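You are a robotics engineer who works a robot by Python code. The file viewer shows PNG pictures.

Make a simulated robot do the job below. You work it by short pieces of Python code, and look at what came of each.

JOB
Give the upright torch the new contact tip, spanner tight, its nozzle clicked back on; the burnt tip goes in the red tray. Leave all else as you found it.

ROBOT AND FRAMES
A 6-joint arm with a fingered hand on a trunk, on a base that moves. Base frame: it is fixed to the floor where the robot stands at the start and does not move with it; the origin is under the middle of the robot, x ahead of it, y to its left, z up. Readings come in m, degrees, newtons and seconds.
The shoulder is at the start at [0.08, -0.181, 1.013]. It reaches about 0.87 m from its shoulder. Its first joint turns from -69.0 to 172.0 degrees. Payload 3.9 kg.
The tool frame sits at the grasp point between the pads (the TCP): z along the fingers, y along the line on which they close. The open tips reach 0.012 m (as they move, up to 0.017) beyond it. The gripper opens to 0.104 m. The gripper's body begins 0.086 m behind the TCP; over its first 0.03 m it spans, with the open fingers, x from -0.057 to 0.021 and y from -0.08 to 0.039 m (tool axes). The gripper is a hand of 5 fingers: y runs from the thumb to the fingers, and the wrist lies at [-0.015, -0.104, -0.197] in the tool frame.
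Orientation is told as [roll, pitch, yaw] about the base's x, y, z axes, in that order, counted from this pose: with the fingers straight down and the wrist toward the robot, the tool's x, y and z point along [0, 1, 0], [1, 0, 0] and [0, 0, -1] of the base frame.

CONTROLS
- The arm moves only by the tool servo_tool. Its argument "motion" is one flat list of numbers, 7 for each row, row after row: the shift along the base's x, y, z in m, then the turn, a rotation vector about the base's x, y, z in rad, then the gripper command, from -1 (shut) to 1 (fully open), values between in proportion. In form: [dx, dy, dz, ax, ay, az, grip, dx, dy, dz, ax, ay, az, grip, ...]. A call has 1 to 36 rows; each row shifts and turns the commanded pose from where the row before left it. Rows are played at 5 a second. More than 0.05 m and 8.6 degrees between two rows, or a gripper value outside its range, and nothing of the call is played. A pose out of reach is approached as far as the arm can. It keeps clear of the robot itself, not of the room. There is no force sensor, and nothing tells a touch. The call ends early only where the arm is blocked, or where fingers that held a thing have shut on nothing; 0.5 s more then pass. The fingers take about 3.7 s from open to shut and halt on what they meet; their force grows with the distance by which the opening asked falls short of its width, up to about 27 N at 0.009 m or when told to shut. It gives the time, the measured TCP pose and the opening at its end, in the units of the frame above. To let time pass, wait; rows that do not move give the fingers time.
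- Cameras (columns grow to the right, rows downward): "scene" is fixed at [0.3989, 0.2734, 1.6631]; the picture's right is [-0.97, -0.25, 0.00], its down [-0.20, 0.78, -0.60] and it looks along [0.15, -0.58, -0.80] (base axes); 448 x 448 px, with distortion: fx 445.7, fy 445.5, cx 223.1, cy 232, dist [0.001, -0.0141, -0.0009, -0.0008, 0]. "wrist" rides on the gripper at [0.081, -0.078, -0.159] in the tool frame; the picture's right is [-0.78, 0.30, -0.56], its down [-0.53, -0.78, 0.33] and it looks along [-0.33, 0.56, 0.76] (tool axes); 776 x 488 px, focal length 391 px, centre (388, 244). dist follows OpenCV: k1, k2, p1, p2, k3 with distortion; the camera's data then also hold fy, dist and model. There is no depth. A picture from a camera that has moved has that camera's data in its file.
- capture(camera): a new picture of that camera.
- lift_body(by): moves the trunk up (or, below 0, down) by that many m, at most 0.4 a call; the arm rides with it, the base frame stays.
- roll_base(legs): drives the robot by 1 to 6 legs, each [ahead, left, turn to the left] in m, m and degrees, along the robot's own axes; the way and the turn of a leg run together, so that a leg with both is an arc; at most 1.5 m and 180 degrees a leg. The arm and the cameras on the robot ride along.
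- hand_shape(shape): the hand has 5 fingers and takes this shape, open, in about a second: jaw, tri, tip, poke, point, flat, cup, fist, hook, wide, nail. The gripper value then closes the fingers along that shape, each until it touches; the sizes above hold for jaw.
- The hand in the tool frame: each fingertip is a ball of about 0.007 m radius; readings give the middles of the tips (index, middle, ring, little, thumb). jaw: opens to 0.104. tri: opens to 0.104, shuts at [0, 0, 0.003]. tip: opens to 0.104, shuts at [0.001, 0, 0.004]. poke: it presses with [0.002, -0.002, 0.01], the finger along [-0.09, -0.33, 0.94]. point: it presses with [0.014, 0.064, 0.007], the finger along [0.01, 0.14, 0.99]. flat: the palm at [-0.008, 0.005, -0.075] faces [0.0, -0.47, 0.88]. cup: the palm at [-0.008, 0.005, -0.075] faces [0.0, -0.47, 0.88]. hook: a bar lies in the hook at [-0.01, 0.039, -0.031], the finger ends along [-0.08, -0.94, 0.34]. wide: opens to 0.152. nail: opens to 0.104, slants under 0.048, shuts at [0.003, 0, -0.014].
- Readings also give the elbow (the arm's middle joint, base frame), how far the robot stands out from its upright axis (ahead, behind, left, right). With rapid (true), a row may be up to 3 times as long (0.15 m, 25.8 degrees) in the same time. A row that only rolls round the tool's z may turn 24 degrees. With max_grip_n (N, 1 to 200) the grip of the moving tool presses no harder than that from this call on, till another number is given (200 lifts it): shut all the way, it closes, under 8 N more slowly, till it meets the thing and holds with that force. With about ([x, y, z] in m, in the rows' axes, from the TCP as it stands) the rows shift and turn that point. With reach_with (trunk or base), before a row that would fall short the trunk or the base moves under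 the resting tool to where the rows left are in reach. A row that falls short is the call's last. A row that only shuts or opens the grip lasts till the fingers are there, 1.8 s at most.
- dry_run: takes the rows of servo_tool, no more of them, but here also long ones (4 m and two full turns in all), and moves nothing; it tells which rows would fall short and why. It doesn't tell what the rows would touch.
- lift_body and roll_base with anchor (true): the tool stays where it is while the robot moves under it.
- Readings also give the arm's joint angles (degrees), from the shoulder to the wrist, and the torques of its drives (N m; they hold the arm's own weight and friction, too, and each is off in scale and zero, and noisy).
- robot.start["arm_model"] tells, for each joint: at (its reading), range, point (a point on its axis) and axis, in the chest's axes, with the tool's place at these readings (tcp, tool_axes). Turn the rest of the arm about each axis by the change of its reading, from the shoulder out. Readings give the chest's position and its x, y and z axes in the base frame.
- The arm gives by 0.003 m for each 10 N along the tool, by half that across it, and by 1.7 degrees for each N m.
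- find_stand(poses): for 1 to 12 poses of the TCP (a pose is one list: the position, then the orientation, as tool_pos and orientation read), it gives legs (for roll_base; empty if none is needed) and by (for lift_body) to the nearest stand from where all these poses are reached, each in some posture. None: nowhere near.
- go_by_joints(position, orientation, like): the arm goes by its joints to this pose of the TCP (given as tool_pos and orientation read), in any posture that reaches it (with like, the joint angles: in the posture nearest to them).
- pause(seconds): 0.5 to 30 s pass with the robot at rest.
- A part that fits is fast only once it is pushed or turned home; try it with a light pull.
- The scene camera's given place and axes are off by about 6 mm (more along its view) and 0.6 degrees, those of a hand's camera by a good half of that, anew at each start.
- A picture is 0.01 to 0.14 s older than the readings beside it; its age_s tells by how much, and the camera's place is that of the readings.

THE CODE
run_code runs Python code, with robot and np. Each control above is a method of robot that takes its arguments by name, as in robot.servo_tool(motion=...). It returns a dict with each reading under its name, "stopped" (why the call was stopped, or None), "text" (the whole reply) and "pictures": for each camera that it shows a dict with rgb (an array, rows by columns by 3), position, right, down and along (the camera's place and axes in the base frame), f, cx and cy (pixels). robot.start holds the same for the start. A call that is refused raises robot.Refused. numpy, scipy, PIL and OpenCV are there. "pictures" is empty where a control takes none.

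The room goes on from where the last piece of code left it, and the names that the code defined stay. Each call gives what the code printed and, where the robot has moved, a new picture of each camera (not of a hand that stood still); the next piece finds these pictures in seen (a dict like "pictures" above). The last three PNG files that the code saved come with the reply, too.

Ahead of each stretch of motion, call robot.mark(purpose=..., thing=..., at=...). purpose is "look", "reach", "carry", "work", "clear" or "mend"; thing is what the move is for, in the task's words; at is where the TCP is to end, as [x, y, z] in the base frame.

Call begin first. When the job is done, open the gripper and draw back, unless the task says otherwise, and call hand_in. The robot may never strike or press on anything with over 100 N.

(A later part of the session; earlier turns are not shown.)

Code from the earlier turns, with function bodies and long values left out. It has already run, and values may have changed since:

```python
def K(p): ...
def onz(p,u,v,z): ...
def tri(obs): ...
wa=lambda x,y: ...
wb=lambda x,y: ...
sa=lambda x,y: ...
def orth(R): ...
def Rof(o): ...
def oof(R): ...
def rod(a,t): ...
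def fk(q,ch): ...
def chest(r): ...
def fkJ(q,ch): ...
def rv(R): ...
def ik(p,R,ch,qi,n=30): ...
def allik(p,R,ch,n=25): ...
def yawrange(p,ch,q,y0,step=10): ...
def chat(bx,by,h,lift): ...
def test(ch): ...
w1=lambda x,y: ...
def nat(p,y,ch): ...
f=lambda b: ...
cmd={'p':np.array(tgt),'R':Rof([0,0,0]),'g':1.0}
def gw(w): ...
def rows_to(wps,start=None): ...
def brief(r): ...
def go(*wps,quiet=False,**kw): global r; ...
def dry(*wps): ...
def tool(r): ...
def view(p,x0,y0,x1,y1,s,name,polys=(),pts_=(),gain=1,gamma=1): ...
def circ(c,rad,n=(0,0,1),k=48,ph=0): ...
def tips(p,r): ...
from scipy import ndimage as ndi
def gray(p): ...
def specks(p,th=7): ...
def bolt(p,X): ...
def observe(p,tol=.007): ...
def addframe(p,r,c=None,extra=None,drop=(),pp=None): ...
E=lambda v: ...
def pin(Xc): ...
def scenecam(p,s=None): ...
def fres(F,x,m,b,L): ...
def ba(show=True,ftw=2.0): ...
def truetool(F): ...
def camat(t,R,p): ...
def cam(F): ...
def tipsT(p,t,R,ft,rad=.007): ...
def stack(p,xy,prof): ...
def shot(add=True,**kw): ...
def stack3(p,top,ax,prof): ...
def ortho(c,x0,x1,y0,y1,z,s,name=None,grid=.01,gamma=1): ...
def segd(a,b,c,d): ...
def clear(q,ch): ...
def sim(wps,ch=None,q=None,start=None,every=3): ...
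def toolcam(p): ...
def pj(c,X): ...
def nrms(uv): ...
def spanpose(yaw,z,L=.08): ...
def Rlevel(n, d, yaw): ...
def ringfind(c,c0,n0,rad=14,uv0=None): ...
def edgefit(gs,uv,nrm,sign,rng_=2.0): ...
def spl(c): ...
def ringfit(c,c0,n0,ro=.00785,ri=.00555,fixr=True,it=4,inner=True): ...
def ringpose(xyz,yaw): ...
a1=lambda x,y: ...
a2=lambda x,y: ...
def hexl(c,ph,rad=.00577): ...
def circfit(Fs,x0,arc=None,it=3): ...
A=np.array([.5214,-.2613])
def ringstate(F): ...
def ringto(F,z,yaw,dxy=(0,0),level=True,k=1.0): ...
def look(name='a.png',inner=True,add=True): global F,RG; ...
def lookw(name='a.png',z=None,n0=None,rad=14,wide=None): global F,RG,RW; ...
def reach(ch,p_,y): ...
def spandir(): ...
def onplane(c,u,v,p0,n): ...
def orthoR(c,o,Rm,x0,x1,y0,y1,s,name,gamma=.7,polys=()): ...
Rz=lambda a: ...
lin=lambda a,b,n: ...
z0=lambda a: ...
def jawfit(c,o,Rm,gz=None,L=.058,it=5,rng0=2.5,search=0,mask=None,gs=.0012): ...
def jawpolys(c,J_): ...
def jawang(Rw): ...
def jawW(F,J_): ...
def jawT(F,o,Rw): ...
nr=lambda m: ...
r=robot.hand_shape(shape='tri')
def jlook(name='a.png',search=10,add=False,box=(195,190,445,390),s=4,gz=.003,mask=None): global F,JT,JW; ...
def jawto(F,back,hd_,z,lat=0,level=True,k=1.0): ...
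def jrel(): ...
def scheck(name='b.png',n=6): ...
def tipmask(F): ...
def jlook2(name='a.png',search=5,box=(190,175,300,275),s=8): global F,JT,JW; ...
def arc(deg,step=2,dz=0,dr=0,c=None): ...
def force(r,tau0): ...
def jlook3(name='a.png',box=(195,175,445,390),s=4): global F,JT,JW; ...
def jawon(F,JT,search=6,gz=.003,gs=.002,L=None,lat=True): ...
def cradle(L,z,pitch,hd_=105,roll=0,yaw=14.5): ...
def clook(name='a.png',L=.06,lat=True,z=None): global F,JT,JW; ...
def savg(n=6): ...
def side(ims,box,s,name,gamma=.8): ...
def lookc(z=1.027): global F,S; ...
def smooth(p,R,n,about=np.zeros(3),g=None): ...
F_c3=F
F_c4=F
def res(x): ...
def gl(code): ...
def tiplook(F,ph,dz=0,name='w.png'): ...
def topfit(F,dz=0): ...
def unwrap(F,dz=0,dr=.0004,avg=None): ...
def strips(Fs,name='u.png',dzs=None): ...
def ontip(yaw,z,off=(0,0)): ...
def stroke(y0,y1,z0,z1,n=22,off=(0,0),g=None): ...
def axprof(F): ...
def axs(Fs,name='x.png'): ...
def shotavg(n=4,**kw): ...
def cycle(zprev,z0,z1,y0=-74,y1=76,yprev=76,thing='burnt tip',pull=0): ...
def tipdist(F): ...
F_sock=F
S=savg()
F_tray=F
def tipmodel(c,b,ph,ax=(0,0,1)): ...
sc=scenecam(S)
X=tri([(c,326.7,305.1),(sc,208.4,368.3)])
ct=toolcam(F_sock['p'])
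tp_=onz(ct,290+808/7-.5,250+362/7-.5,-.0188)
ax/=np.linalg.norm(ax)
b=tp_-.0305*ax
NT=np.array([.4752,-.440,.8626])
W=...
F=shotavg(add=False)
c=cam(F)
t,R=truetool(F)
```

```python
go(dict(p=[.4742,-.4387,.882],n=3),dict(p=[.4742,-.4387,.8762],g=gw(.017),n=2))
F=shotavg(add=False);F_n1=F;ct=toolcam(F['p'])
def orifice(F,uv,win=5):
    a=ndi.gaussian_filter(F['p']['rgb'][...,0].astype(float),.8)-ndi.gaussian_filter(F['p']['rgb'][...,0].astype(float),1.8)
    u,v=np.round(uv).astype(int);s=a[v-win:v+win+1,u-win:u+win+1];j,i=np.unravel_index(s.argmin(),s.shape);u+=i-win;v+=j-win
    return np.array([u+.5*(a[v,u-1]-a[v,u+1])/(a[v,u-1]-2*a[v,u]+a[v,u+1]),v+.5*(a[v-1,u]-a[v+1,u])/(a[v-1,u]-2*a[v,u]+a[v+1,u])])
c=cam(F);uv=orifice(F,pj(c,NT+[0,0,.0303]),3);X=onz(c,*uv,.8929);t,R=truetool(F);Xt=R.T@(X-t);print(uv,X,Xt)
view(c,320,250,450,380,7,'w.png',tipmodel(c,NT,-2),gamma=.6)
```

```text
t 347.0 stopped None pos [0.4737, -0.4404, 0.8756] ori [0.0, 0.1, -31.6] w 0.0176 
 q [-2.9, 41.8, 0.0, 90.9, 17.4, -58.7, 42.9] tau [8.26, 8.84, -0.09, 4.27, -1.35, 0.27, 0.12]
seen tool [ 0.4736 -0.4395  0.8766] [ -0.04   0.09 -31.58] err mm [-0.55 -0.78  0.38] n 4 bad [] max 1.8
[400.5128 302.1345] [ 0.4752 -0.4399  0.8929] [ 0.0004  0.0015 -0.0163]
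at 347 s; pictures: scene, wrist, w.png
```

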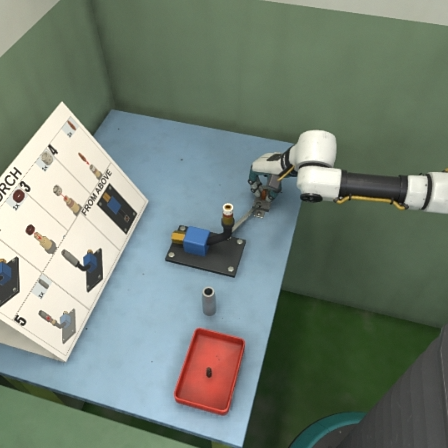

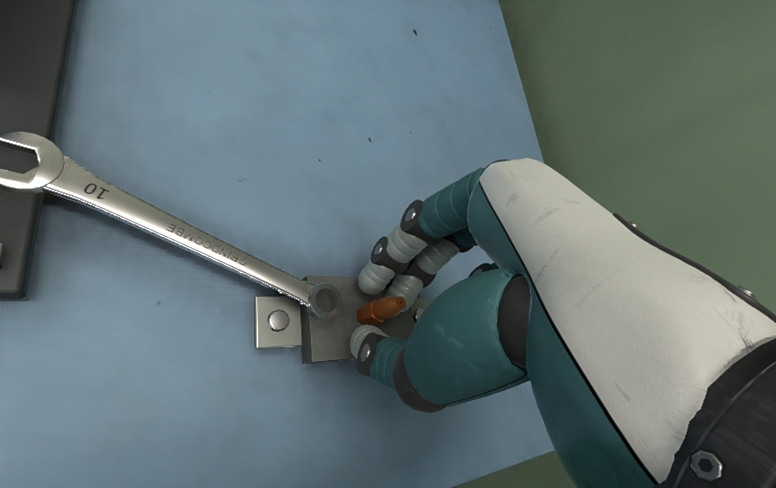

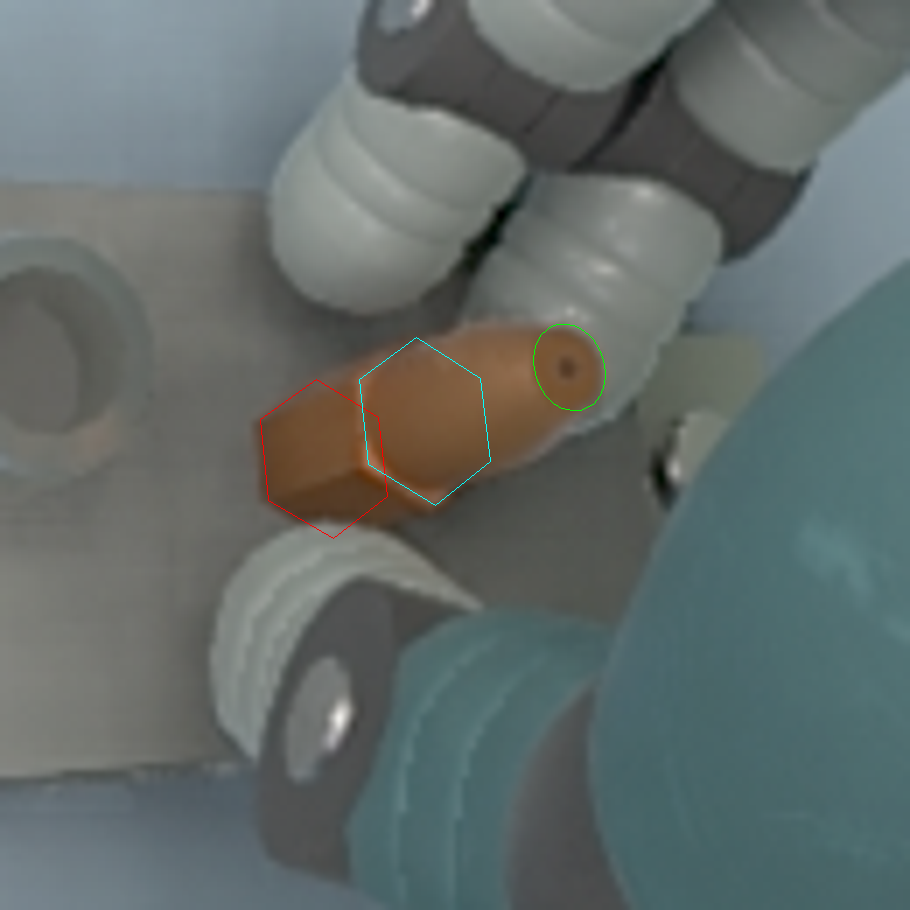

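```python
go(dict(p=cmd['p']+[.0002,.0003,-.0012],n=1),dict(g=-1,gnow=True,n=1),max_grip_n=7)
F=shotavg(add=False);F_n2=F;c=cam(F)
uv=orifice(F,pj(c,NT+[0,0,.0303]),4);X=onz(c,*uv,.8929);t,R=truetool(F);Xt=R.T@(X-t);print(uv,X,Xt,r['fingertips'])
view(c,335,270,425,345,10,'a.png',tipmodel(c,NT,-2),gamma=.6)
robot.mark(purpose='carry',thing='new tip',at=[float(A[0]),float(A[1]),1.041])
go(dict(p=cmd['p']+[0,0,.012],n=4),dict(p=cmd['p']+[.001,.001,.035],n=3))
F=shotavg(add=False);F_n3=F;ct=toolcam(F['p']);uv=orifice(F,uv,6);print(uv,onz(ct,*uv,Xt[2]),r['fingertips'])
view(ct,335,270,425,345,10,'w.png',tipmodel(ct,Xt+[0,0,.0305],0,(0,0,-1)),gamma=.6)
S=savg();S_n3=S;view(S,245,160,290,205,18,'s.png',gamma=.7)
```

```text
t 349.0 stopped None pos [0.4743, -0.4378, 0.8764] ori [0.0, 0.1, -31.7] w 0.0005 
 q [-2.9, 41.7, 0.0, 90.8, 17.3, -58.7, 42.9] tau [7.7, 8.25, -0.45, 3.88, -1.33, 0.29, 0.09]
seen tool [ 0.4735 -0.4392  0.8762] [ -0.07   0.11 -31.62] err mm [-0.93 -0.79  1.16] n 4 bad [] max 1.6
[401.697  302.3371] [ 0.4748 -0.44    0.8929] [ 0.      0.0015 -0.0167] [[0.0089, 0.0066, 0.0047], [-0.0073, 0.0079, 0.0034], [-0.0246, -0.0075, -0.06], [-0.0359, -0.0082, -0.0653], [-0.0001, -0.009, 0.003]]
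t 350.8 stopped None pos [0.4755, -0.438, 0.9107] ori [0.0, 0.1, -31.7] w 0.0015 
 q [-3.9, 46.1, 0.0, 96.3, 20.2, -62.8, 45.7] tau [7.88, 9.09, -0.45, 3.99, -1.24, 0.25, 0.08]
seen tool [ 0.4747 -0.4374  0.9101] [ -0.05   0.09 -31.6 ] err mm [-0.75  0.02  0.06] n 4 bad [] max 1.4
[402.2274 298.1595] [ 0.0004  0.0035 -0.0167] [[0.0089, 0.0066, 0.0047], [-0.0081, 0.0076, 0.0034], [-0.0249, -0.0056, -0.0652], [-0.037, -0.0047, -0.0702], [0.0, -0.0087, 0.0034]]
at 351 s; pictures: scene, wrist, a.png, w.png, s.png
```

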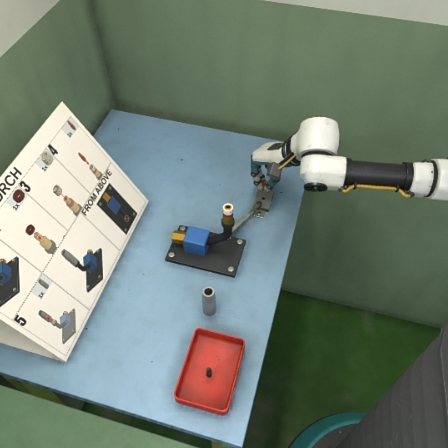

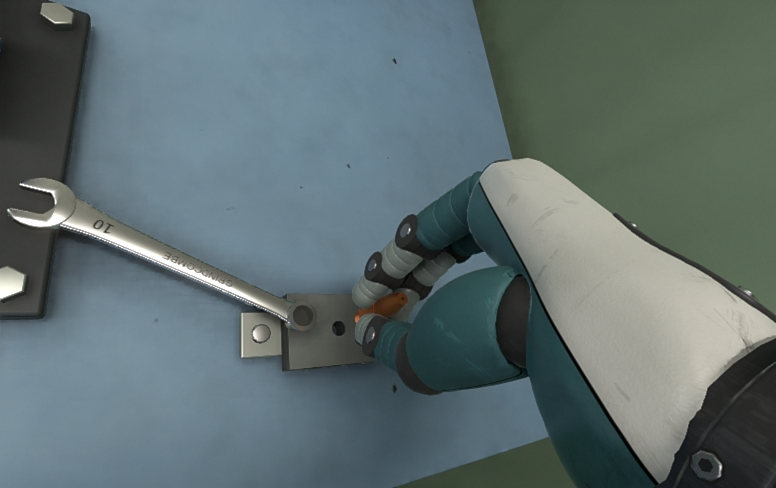

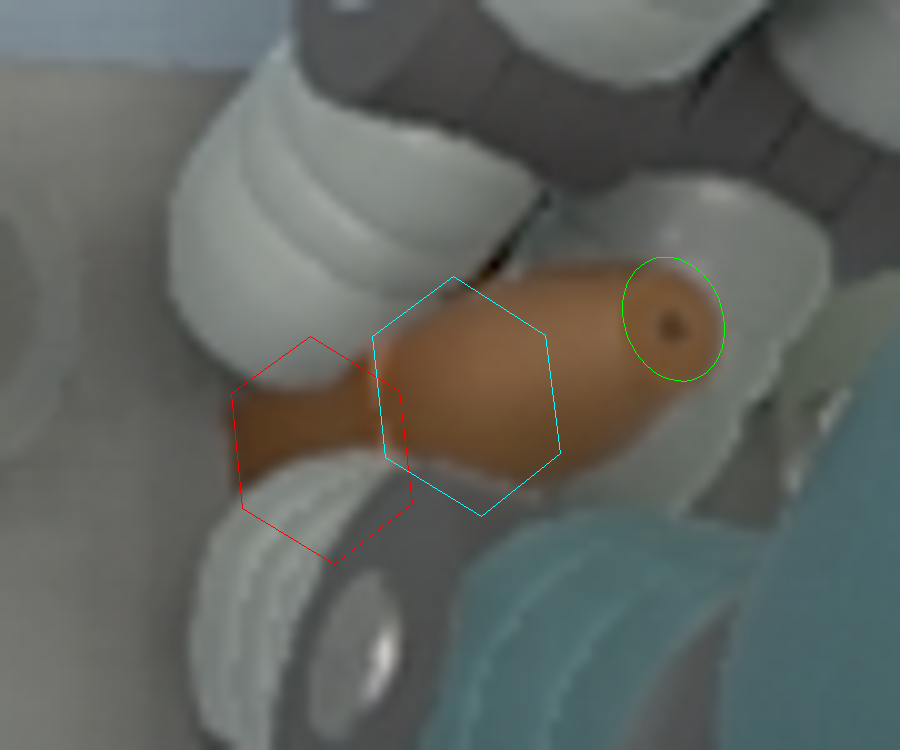

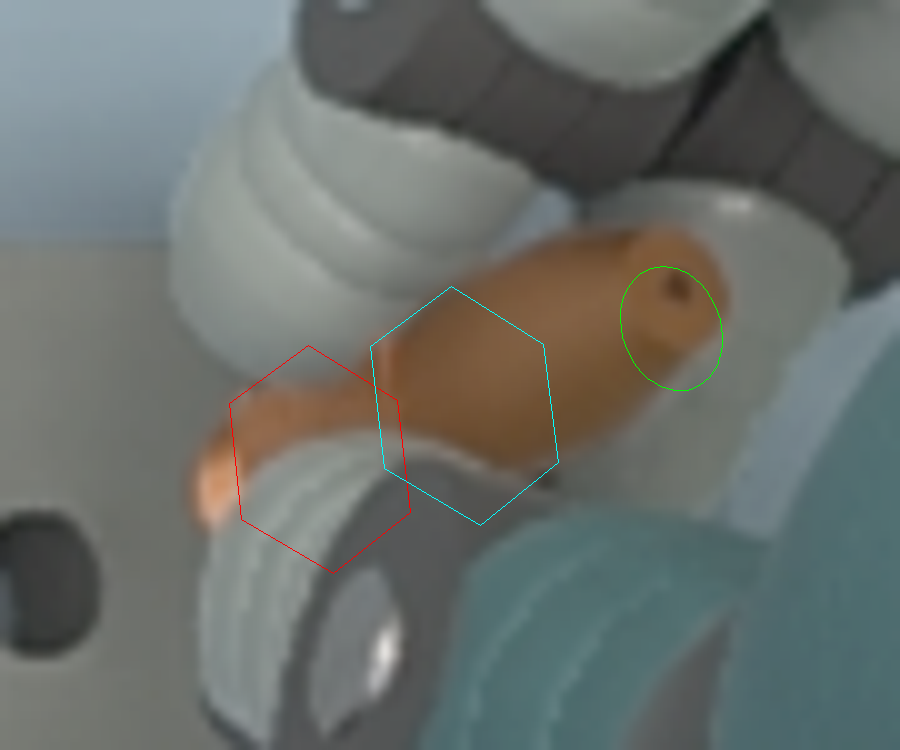

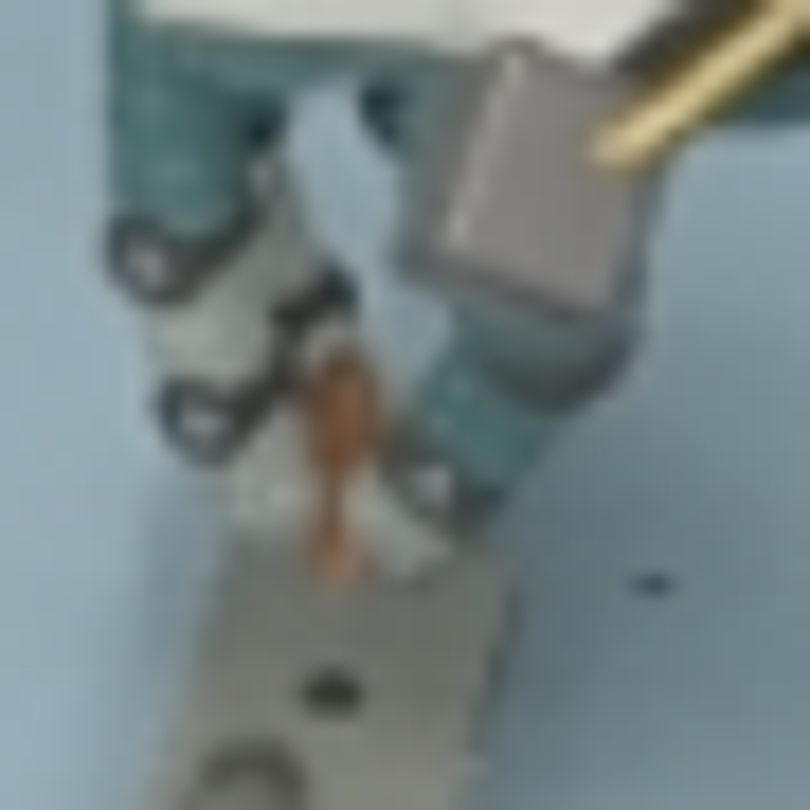

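```python
GP=np.array([0,.0015,.003])
W=[dict(p=[.50,-.41,1.0],o=[0,0,-14]),dict(p=[.522,-.335,1.062],o=[0,0,22]),dict(p=[.521,-.275,1.064],o=[0,0,64]),dict(ontip(76,1.0485),n=3)]
sim(W,every=3)
go(*W)
F=shotavg(add=False,drop=['noz']);F_n4=F;ct=toolcam(F['p']);uv=orifice(F,uv,6);print(uv,onz(ct,*uv,Xt[2]),r['fingertips'])
def heldmodel(ct,top,bot):
    ax=top-bot;ax=ax/np.linalg.norm(ax);return tipmodel(ct,top-.0305*ax,0,ax)+[pj(ct,circ(top-.038*ax,.003,ax))]
c=cam(F);top=onz(ct,*uv,Xt[2])
view(ct,320,275,420,355,11,'w.png',heldmodel(ct,top,np.array([0,.0015,.0213]))+[pj(c,circ([*A,1.0228],.0066))],gamma=.6)
view(ct,320,275,420,355,11,'a.png',gamma=.6)
S=savg();S_n4=S;view(S,205,185,250,230,18,'s.png',gamma=.7)
```

```text
[ 0.4815 -0.4305  0.9325] [  0.   0. -27.] [ -3.  49.   0.  98.  25. -63.  42.] e 0.0 m 45 sv 0.081 [310, 129, 129, 140, 70]
[ 0.5  -0.41  1.  ] [  0.   0. -14.] [ -1.  58.   0. 104.  39. -65.  32.] e 0.0 m 39 sv 0.057 [315, 156, 156, 126, 108]
[ 0.5132 -0.365   1.0372] [0. 0. 8.] [  6.  59.   0. 106.  55. -68.  10.] e 0.0 m 37 sv 0.055 [304, 180, 180, 100, 143]
[ 0.5218 -0.325   1.0623] [ 0.  0. 29.] [ 17.  54.   0. 104.  67. -78. -12.] e 0.0 m 36 sv 0.066 [273, 200, 200, 86, 169]
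[ 0.5213 -0.295   1.0633] [ 0.  0. 50.] [ 25.  48.   0.  99.  74. -90. -33.] e 0.0 m 25 sv 0.078 [238, 200, 199, 69, 174]
[ 0.5206 -0.2713  1.0603] [ 0.  0. 68.] [  31.   41.    0.   93.   76. -102.  -49.] e 0.0 m 13 sv 0.087 [201, 184, 186, 56, 170]
[ 0.5197 -0.2638  1.0528] [ 0.  0. 76.] [  34.   38.    0.   89.   75. -107.  -57.] e 0.0 m 8 sv 0.089 [185, 171, 176, 46, 163]
t 354.9 stopped None pos [0.5203, -0.2648, 1.0543] ori [-0.1, -0.2, 76.3] w 0.0014 
 q [33.8, 38.6, 0.0, 90.1, 75.6, -107.1, -56.4] tau [13.79, 6.55, -0.23, 4.14, 0.03, 0.34, 0.14]
seen tool [ 0.521  -0.2634  1.0525] [-0.1  -0.22 76.28] err mm [ 1.23  0.37 -0.26] n 8 bad [] max 2.4
[402.2133 298.2102] [ 0.0004  0.0034 -0.0167] [[0.0089, 0.0066, 0.0047], [-0.0081, 0.0076, 0.0034], [-0.026, -0.0049, -0.0659], [-0.037, -0.0047, -0.0702], [0.0, -0.0087, 0.0034]]
at 355 s; pictures: scene, wrist, w.png, a.png, s.png
```

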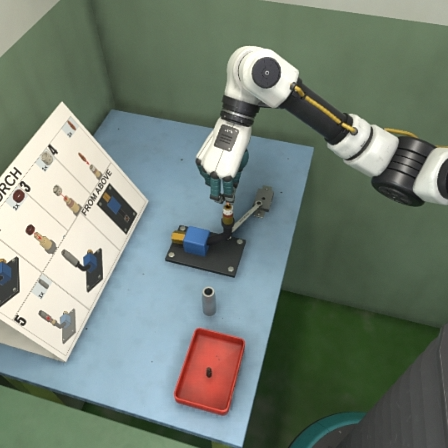

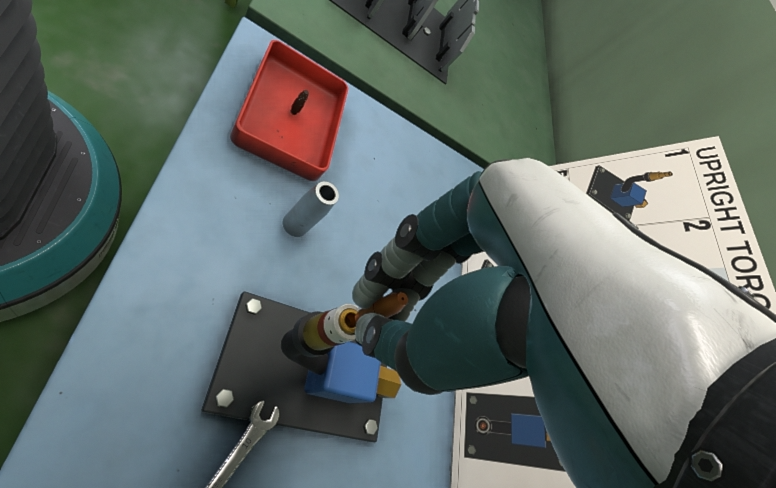

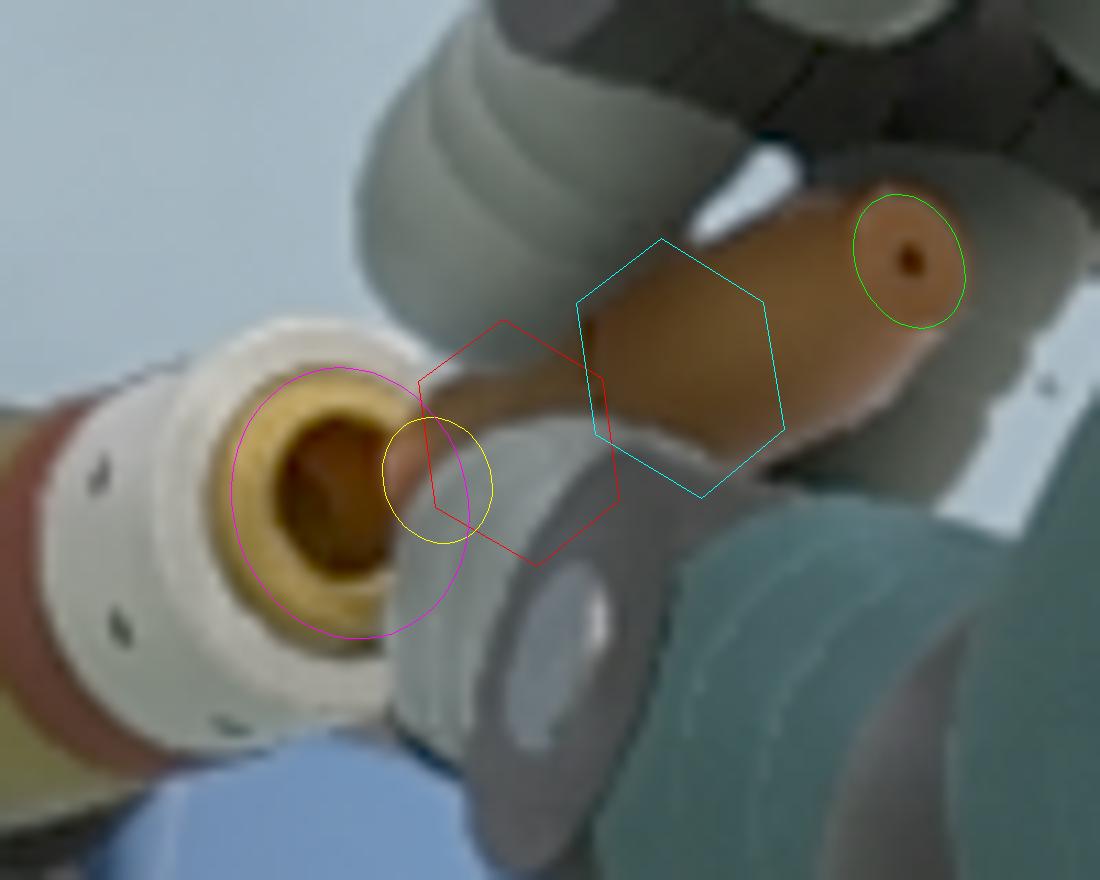

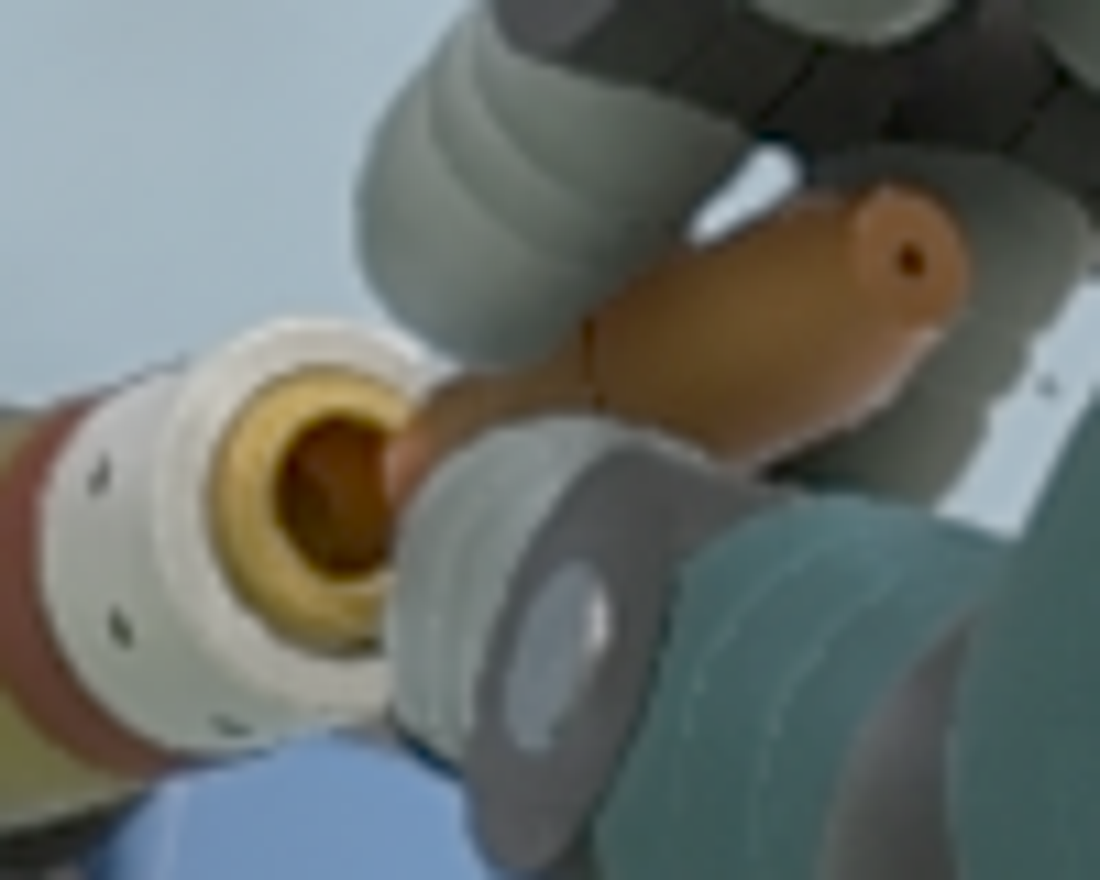

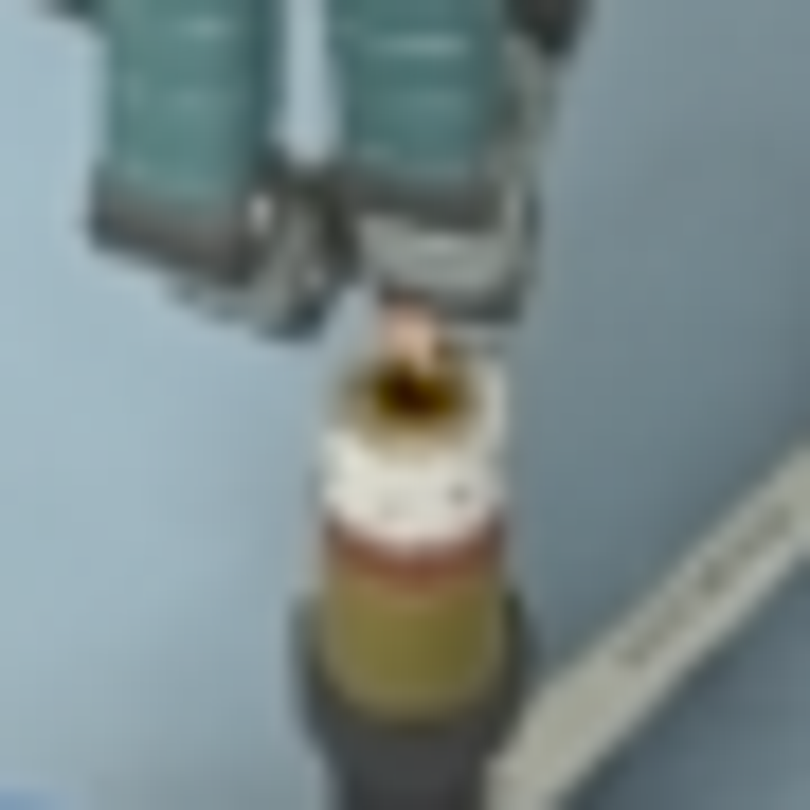

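```python
SK=onz(c,343/11+320-.5,497/11+275-.5,1.0228);print(SK-[*A,0])
STB=np.array([0,.0015,.0213]);dn=STB-top;dn/=np.linalg.norm(dn);RT=E(np.cross(dn,[0,0,1]))
def onaxis(yaw,z,off=(0,0),k=1):
    Rr=Rof([0,0,yaw])@E(k*np.cross(dn,[0,0,1]));e=np.array([np.interp(yaw,[-74,18,76],v) for v in ([.0007,.0004,.0012],[.0003,.0009,.001],[-.001,-.0007,-.0005])])
    return dict(p=np.array([A[0]+off[0],A[1]+off[1],z])-Rr@STB-e,R=Rr)
OFF=SK[:2]-A
w=onaxis(76,1.0248,OFF);print(w['p'],oof(w['R']))
go(dict(w,n=4))
def sockstub(name='w.png'):
    global F,uv,S
    F=shotavg(add=False,drop=['noz']);ct=toolcam(F['p']);c=cam(F);uv=orifice(F,uv,6);t,R=truetool(F);tp=onz(ct,*uv,Xt[2])
    print(uv,tp,'stub world',t+R@STB-[*A,0],'top world',t+R@tp-[*A,0],[r['fingertips'][i] for i in (0,1,4)])
    sw=t+R@STB
    view(ct,320,275,420,355,11,name,heldmodel(ct,tp,STB)+[pj(c,circ([sw[0],sw[1],1.0228],.0039))],gamma=.6)
    S=savg();view(S,205,185,250,230,18,'s.png',gamma=.7)
sockstub();TAU0=np.array(r['joint torques'])
```

```text
[-0.0005  0.0001  1.0228]
[ 0.5193 -0.2647  1.0465] [ 0.6547 -2.9121 75.9834]
t 356.1 stopped None pos [0.5191, -0.267, 1.0467] ori [0.6, -3.2, 76.2] w 0.0014 
 q [32.8, 40.0, 0.0, 88.4, 79.2, -104.7, -57.6] tau [14.54, 6.2, -0.62, 3.64, -0.06, 0.22, 0.07]
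seen tool [ 0.5195 -0.2648  1.0464] [ 0.54 -3.17 76.17] err mm [ 0.23 -0.03 -0.12] n 8 bad [] max 3.6
[402.1976 298.2085] [ 0.0004  0.0034 -0.0167] stub world [-0.0015 -0.0008  1.0252] top world [-0.0016 -0.001   1.0633] [[0.0089, 0.0066, 0.0047], [-0.0081, 0.0076, 0.0034], [0.0, -0.0087, 0.0034]]
at 356 s; pictures: scene, wrist, w.png, s.png
```

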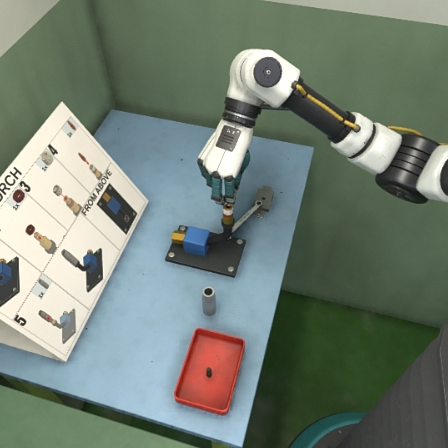

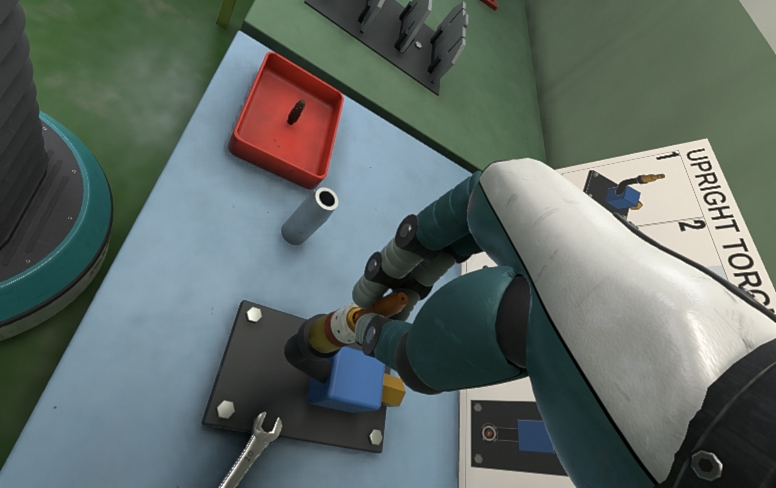

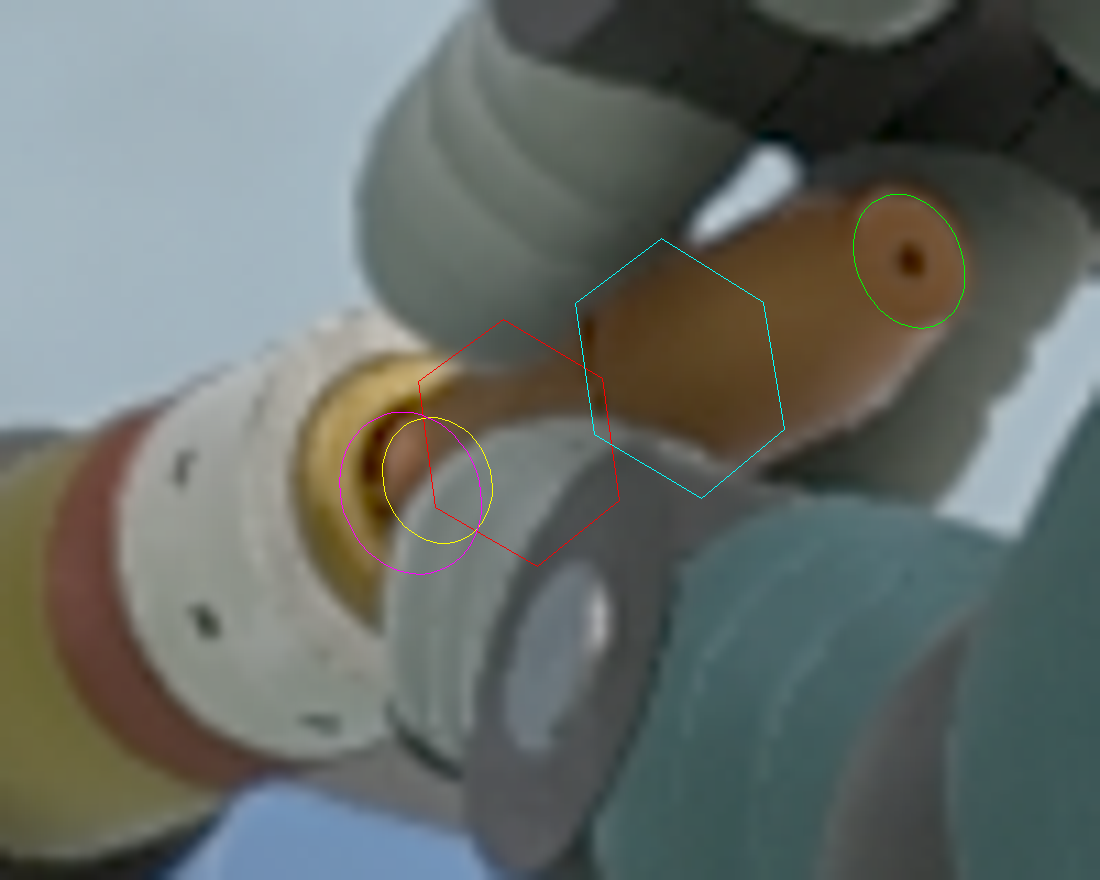

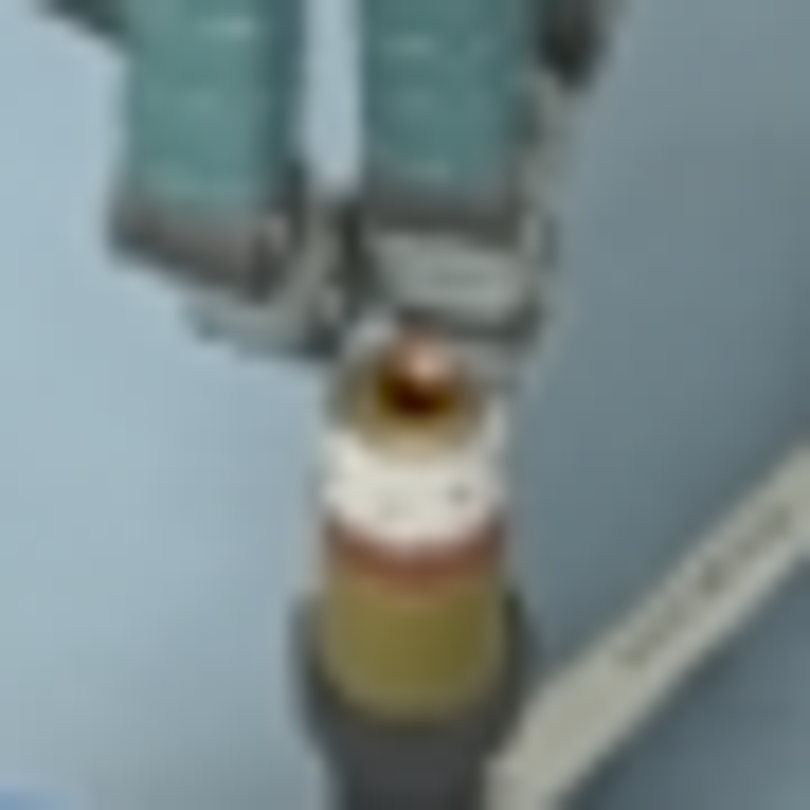

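```python
OFF=OFF+[.0008,.0008]
go(dict(onaxis(76,1.0238,OFF),n=2),dict(onaxis(76,1.0198,OFF),n=4))
sockstub();print(force(r,TAU0));F_n5=F
```

```text
t 357.6 stopped None pos [0.5207, -0.2644, 1.0417] ori [0.5, -3.2, 76.2] w 0.0014 
 q [32.6, 39.4, 0.0, 87.9, 78.5, -104.5, -58.2] tau [13.9, 6.53, -0.31, 3.9, 0.01, 0.2, 0.02]
seen tool [ 0.5211 -0.2633  1.0414] [ 0.48 -3.14 76.21] err mm [ 1.    0.67 -0.11] n 9 bad [] max 2.0
[402.2619 298.1533] [ 0.0004  0.0035 -0.0167] stub world [0.0001 0.0007 1.0202] top world [0.     0.0006 1.0583] [[0.0089, 0.0066, 0.0047], [-0.0081, 0.0076, 0.0034], [0.0, -0.0087, 0.0034]]
[ 0.   0.1 -0.5]
at 358 s; pictures: scene, wrist, w.png, s.png
```

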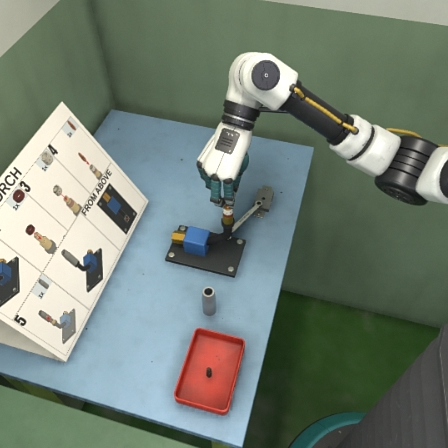

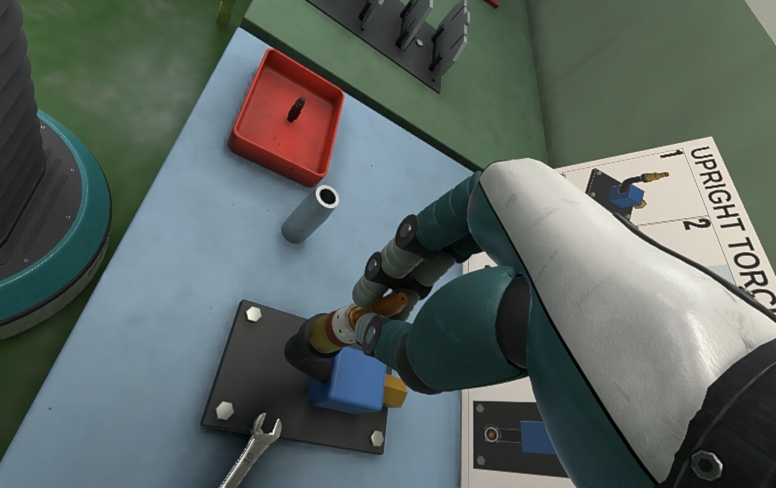

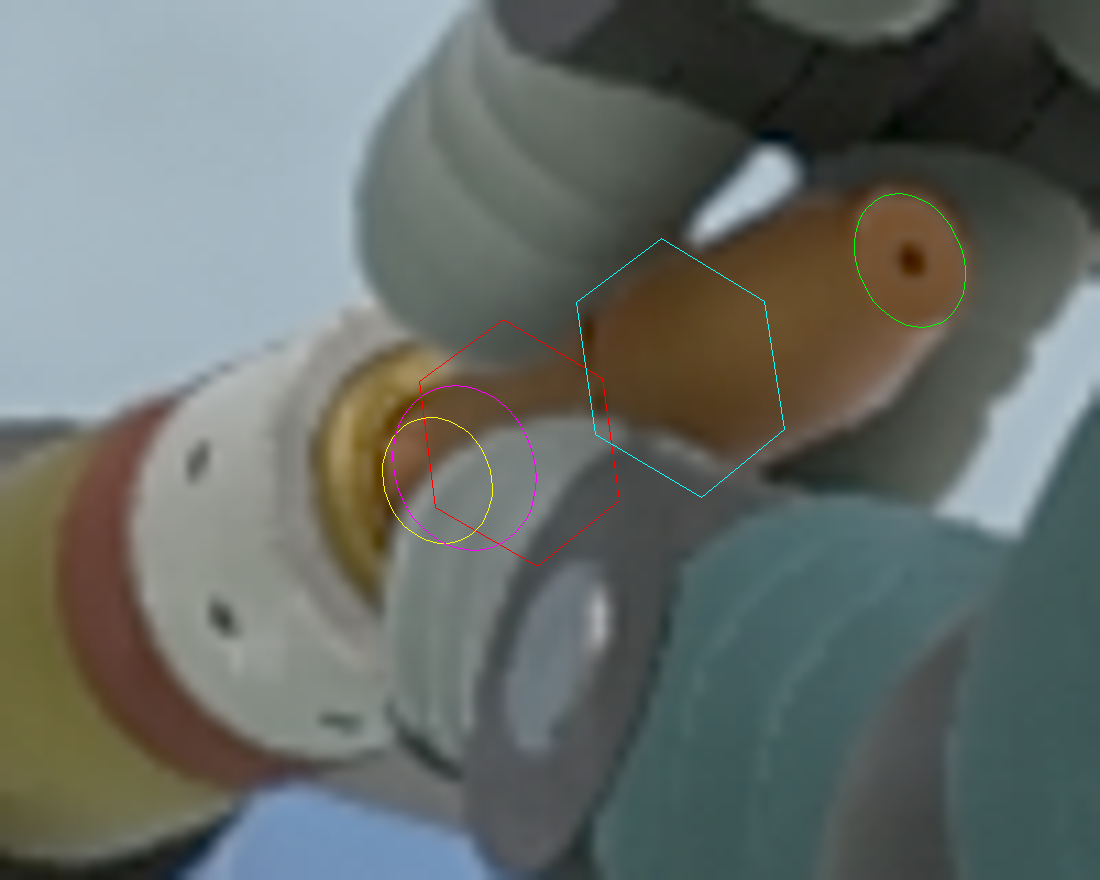

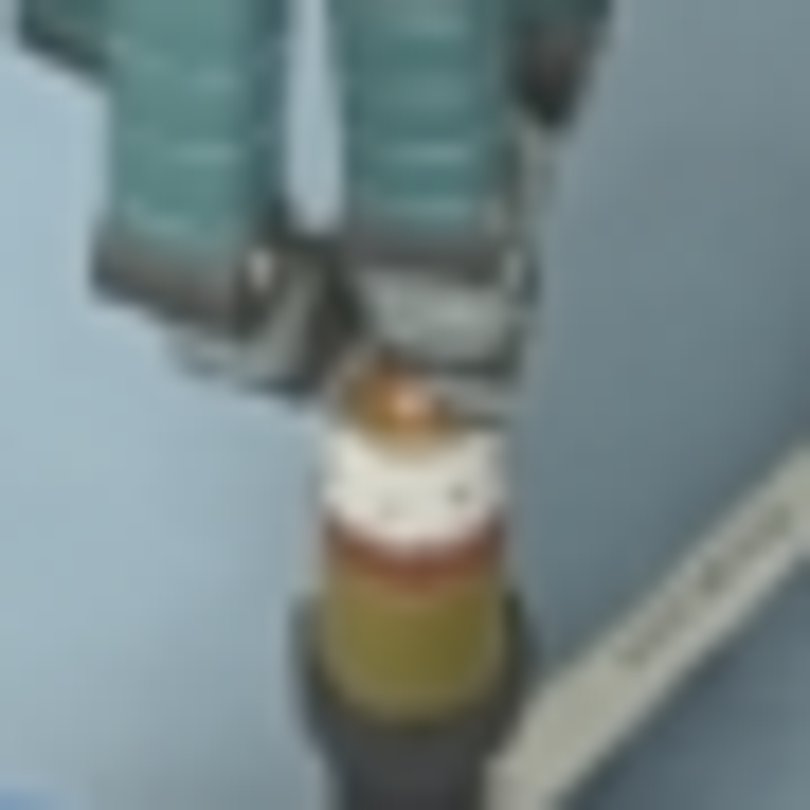

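```python
OFF=np.array([0,.0004])
w=[dict(onaxis(76,1.0183,OFF),n=2)]
for i in range(1,25):
    s=i/24;s=.5*s+.5*s*s*(3-2*s);w.append(dict(onaxis(76-150*s,1.0183-.0004*s,OFF*(1-s)),n=1))
robot.mark(purpose='work',thing='new tip',at=[float(x) for x in w[-1]['p']])
go(*w)
sockstub();F_n6=F
axs([F_n5,F_n6])
```

```text
t 363.3 stopped None pos [0.5214, -0.2597, 1.0401] ori [0.5, -3.3, -73.8] w 0.0003 
 q [28.2, 1.9, 0.0, 95.5, -39.4, -107.4, 59.0] tau [13.45, 1.55, -0.44, 4.13, -1.65, -0.12, 0.01]
seen tool [ 0.5199 -0.2596  1.04  ] [  0.47  -3.29 -73.79] err mm [ 0.19 -0.39 -0.06] n 8 bad [] max 2.3
[402.0866 297.634 ] [ 0.0006  0.0037 -0.0167] stub world [-0.0005 -0.0008  1.0189] top world [-0.0003 -0.0007  1.057 ] [[0.0089, 0.0066, 0.0047], [-0.0081, 0.0076, 0.0034], [0.0013, -0.0082, 0.003]]
at 363 s; pictures: scene, wrist, w.png, s.png, x.png
```

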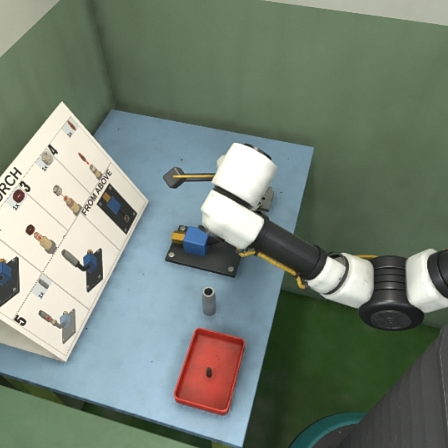

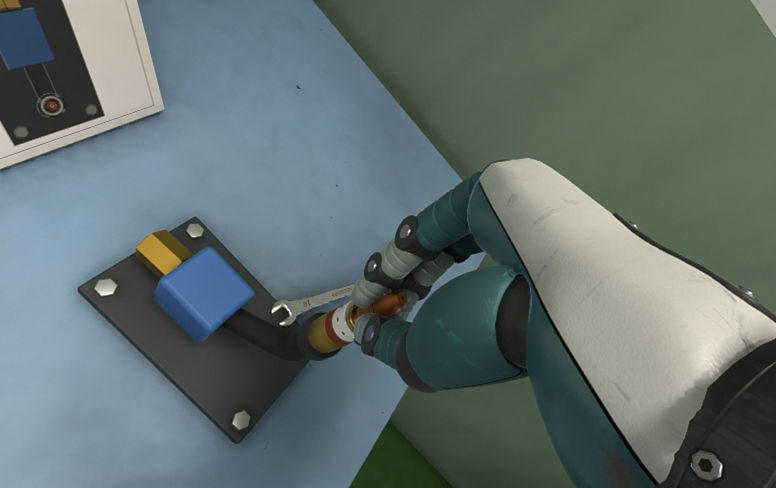

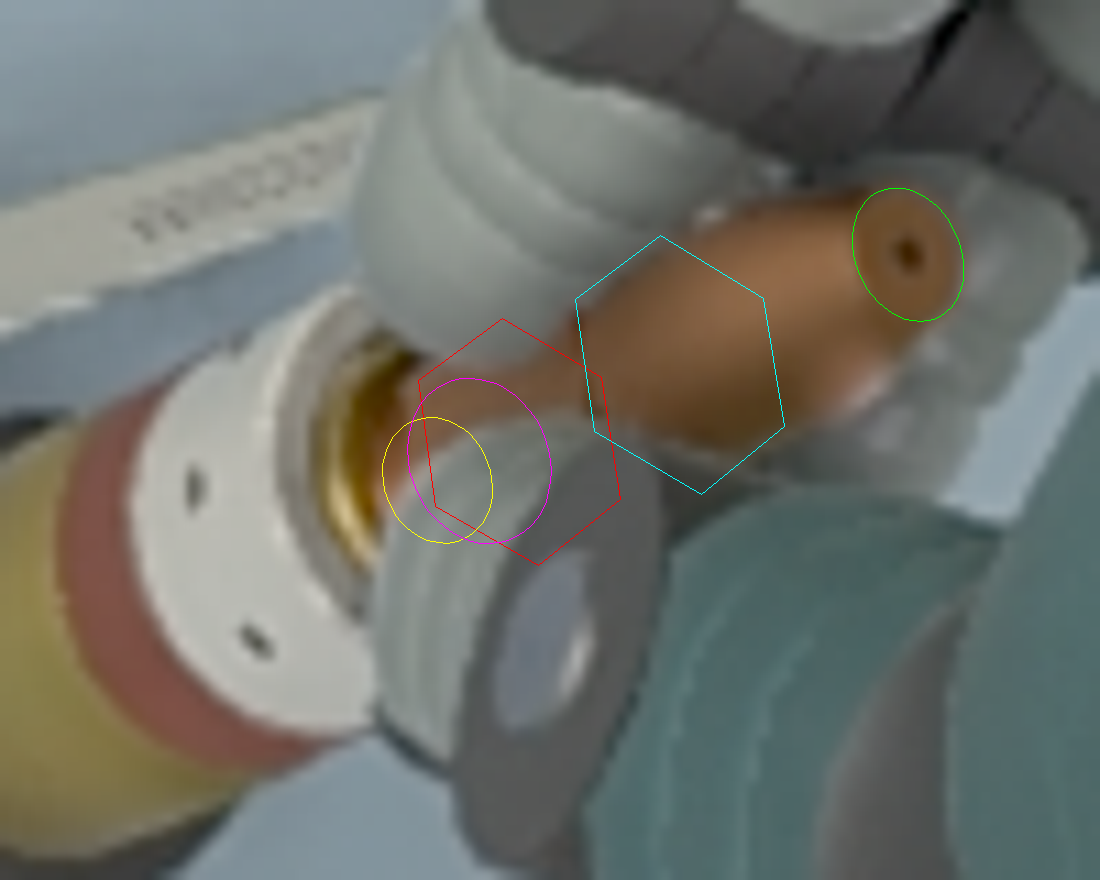

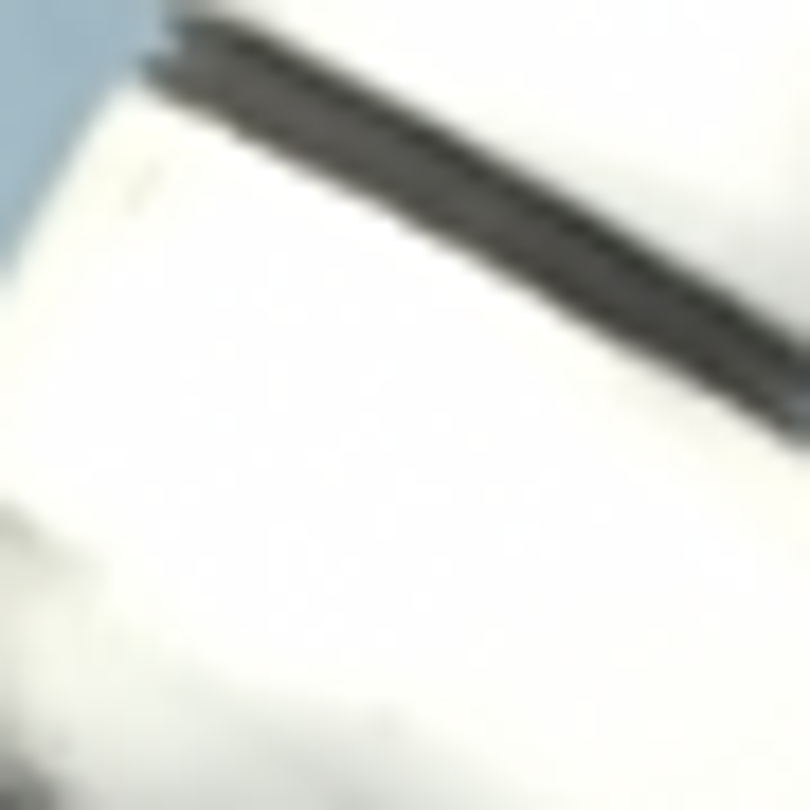

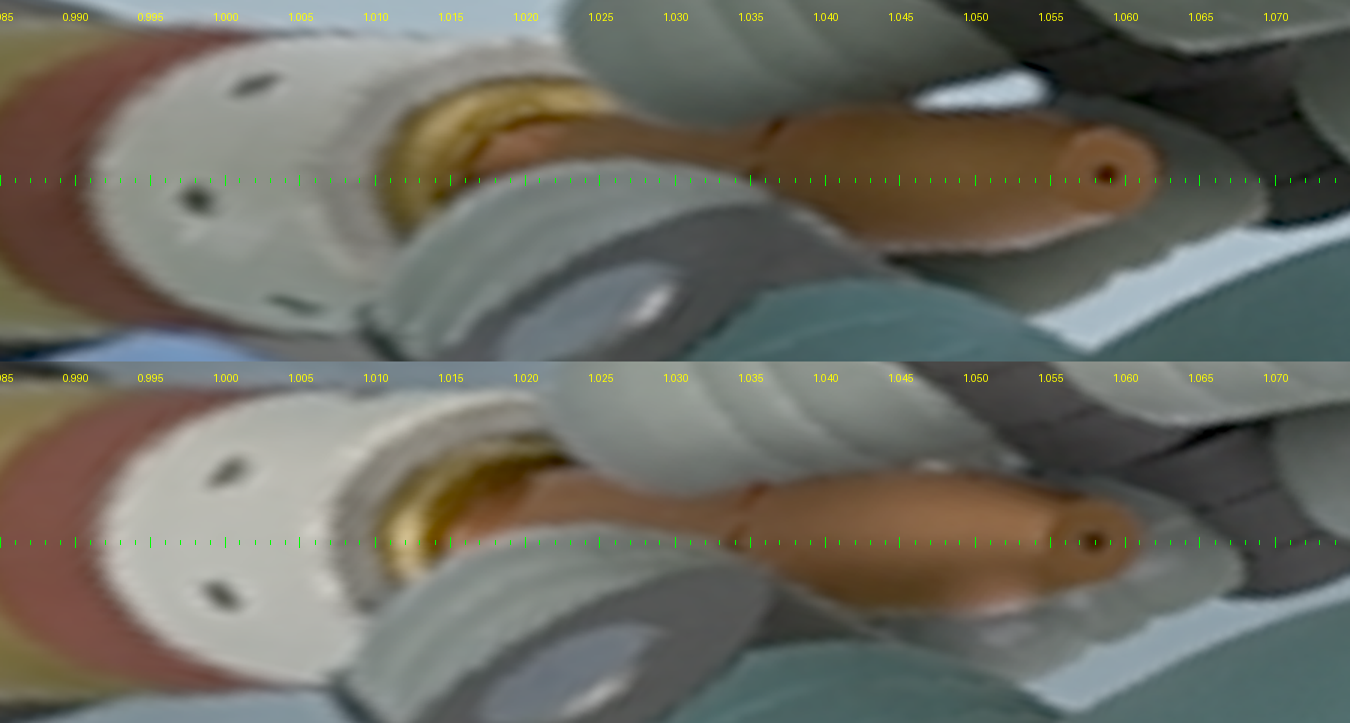

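```python
TAU0=np.array(r['joint torques'])
go(dict(p=cmd['p']+[0,0,.003],n=3))
F=shotavg(add=False,drop=['noz']);print(force(r,TAU0),orifice(F,uv,6));F_n7=F
axs([F_n6,F_n7])
```

```text
t 364.1 stopped None pos [0.5213, -0.2598, 1.0405] ori [0.3, -3.1, -73.7] w 0.0009 
 q [28.3, 1.9, 0.0, 95.8, -39.3, -107.6, 58.6] tau [14.76, 2.52, -0.89, 5.36, -2.24, 0.08, 0.02]
seen tool [ 0.52   -0.2596  1.0404] [  0.35  -3.14 -73.62] err mm [ 0.28 -0.37 -2.71] n 8 bad [] max 2.1
[-0.4 -0.8  3.5] [401.4346 297.9871]
at 364 s; pictures: scene, wrist, x.png
```

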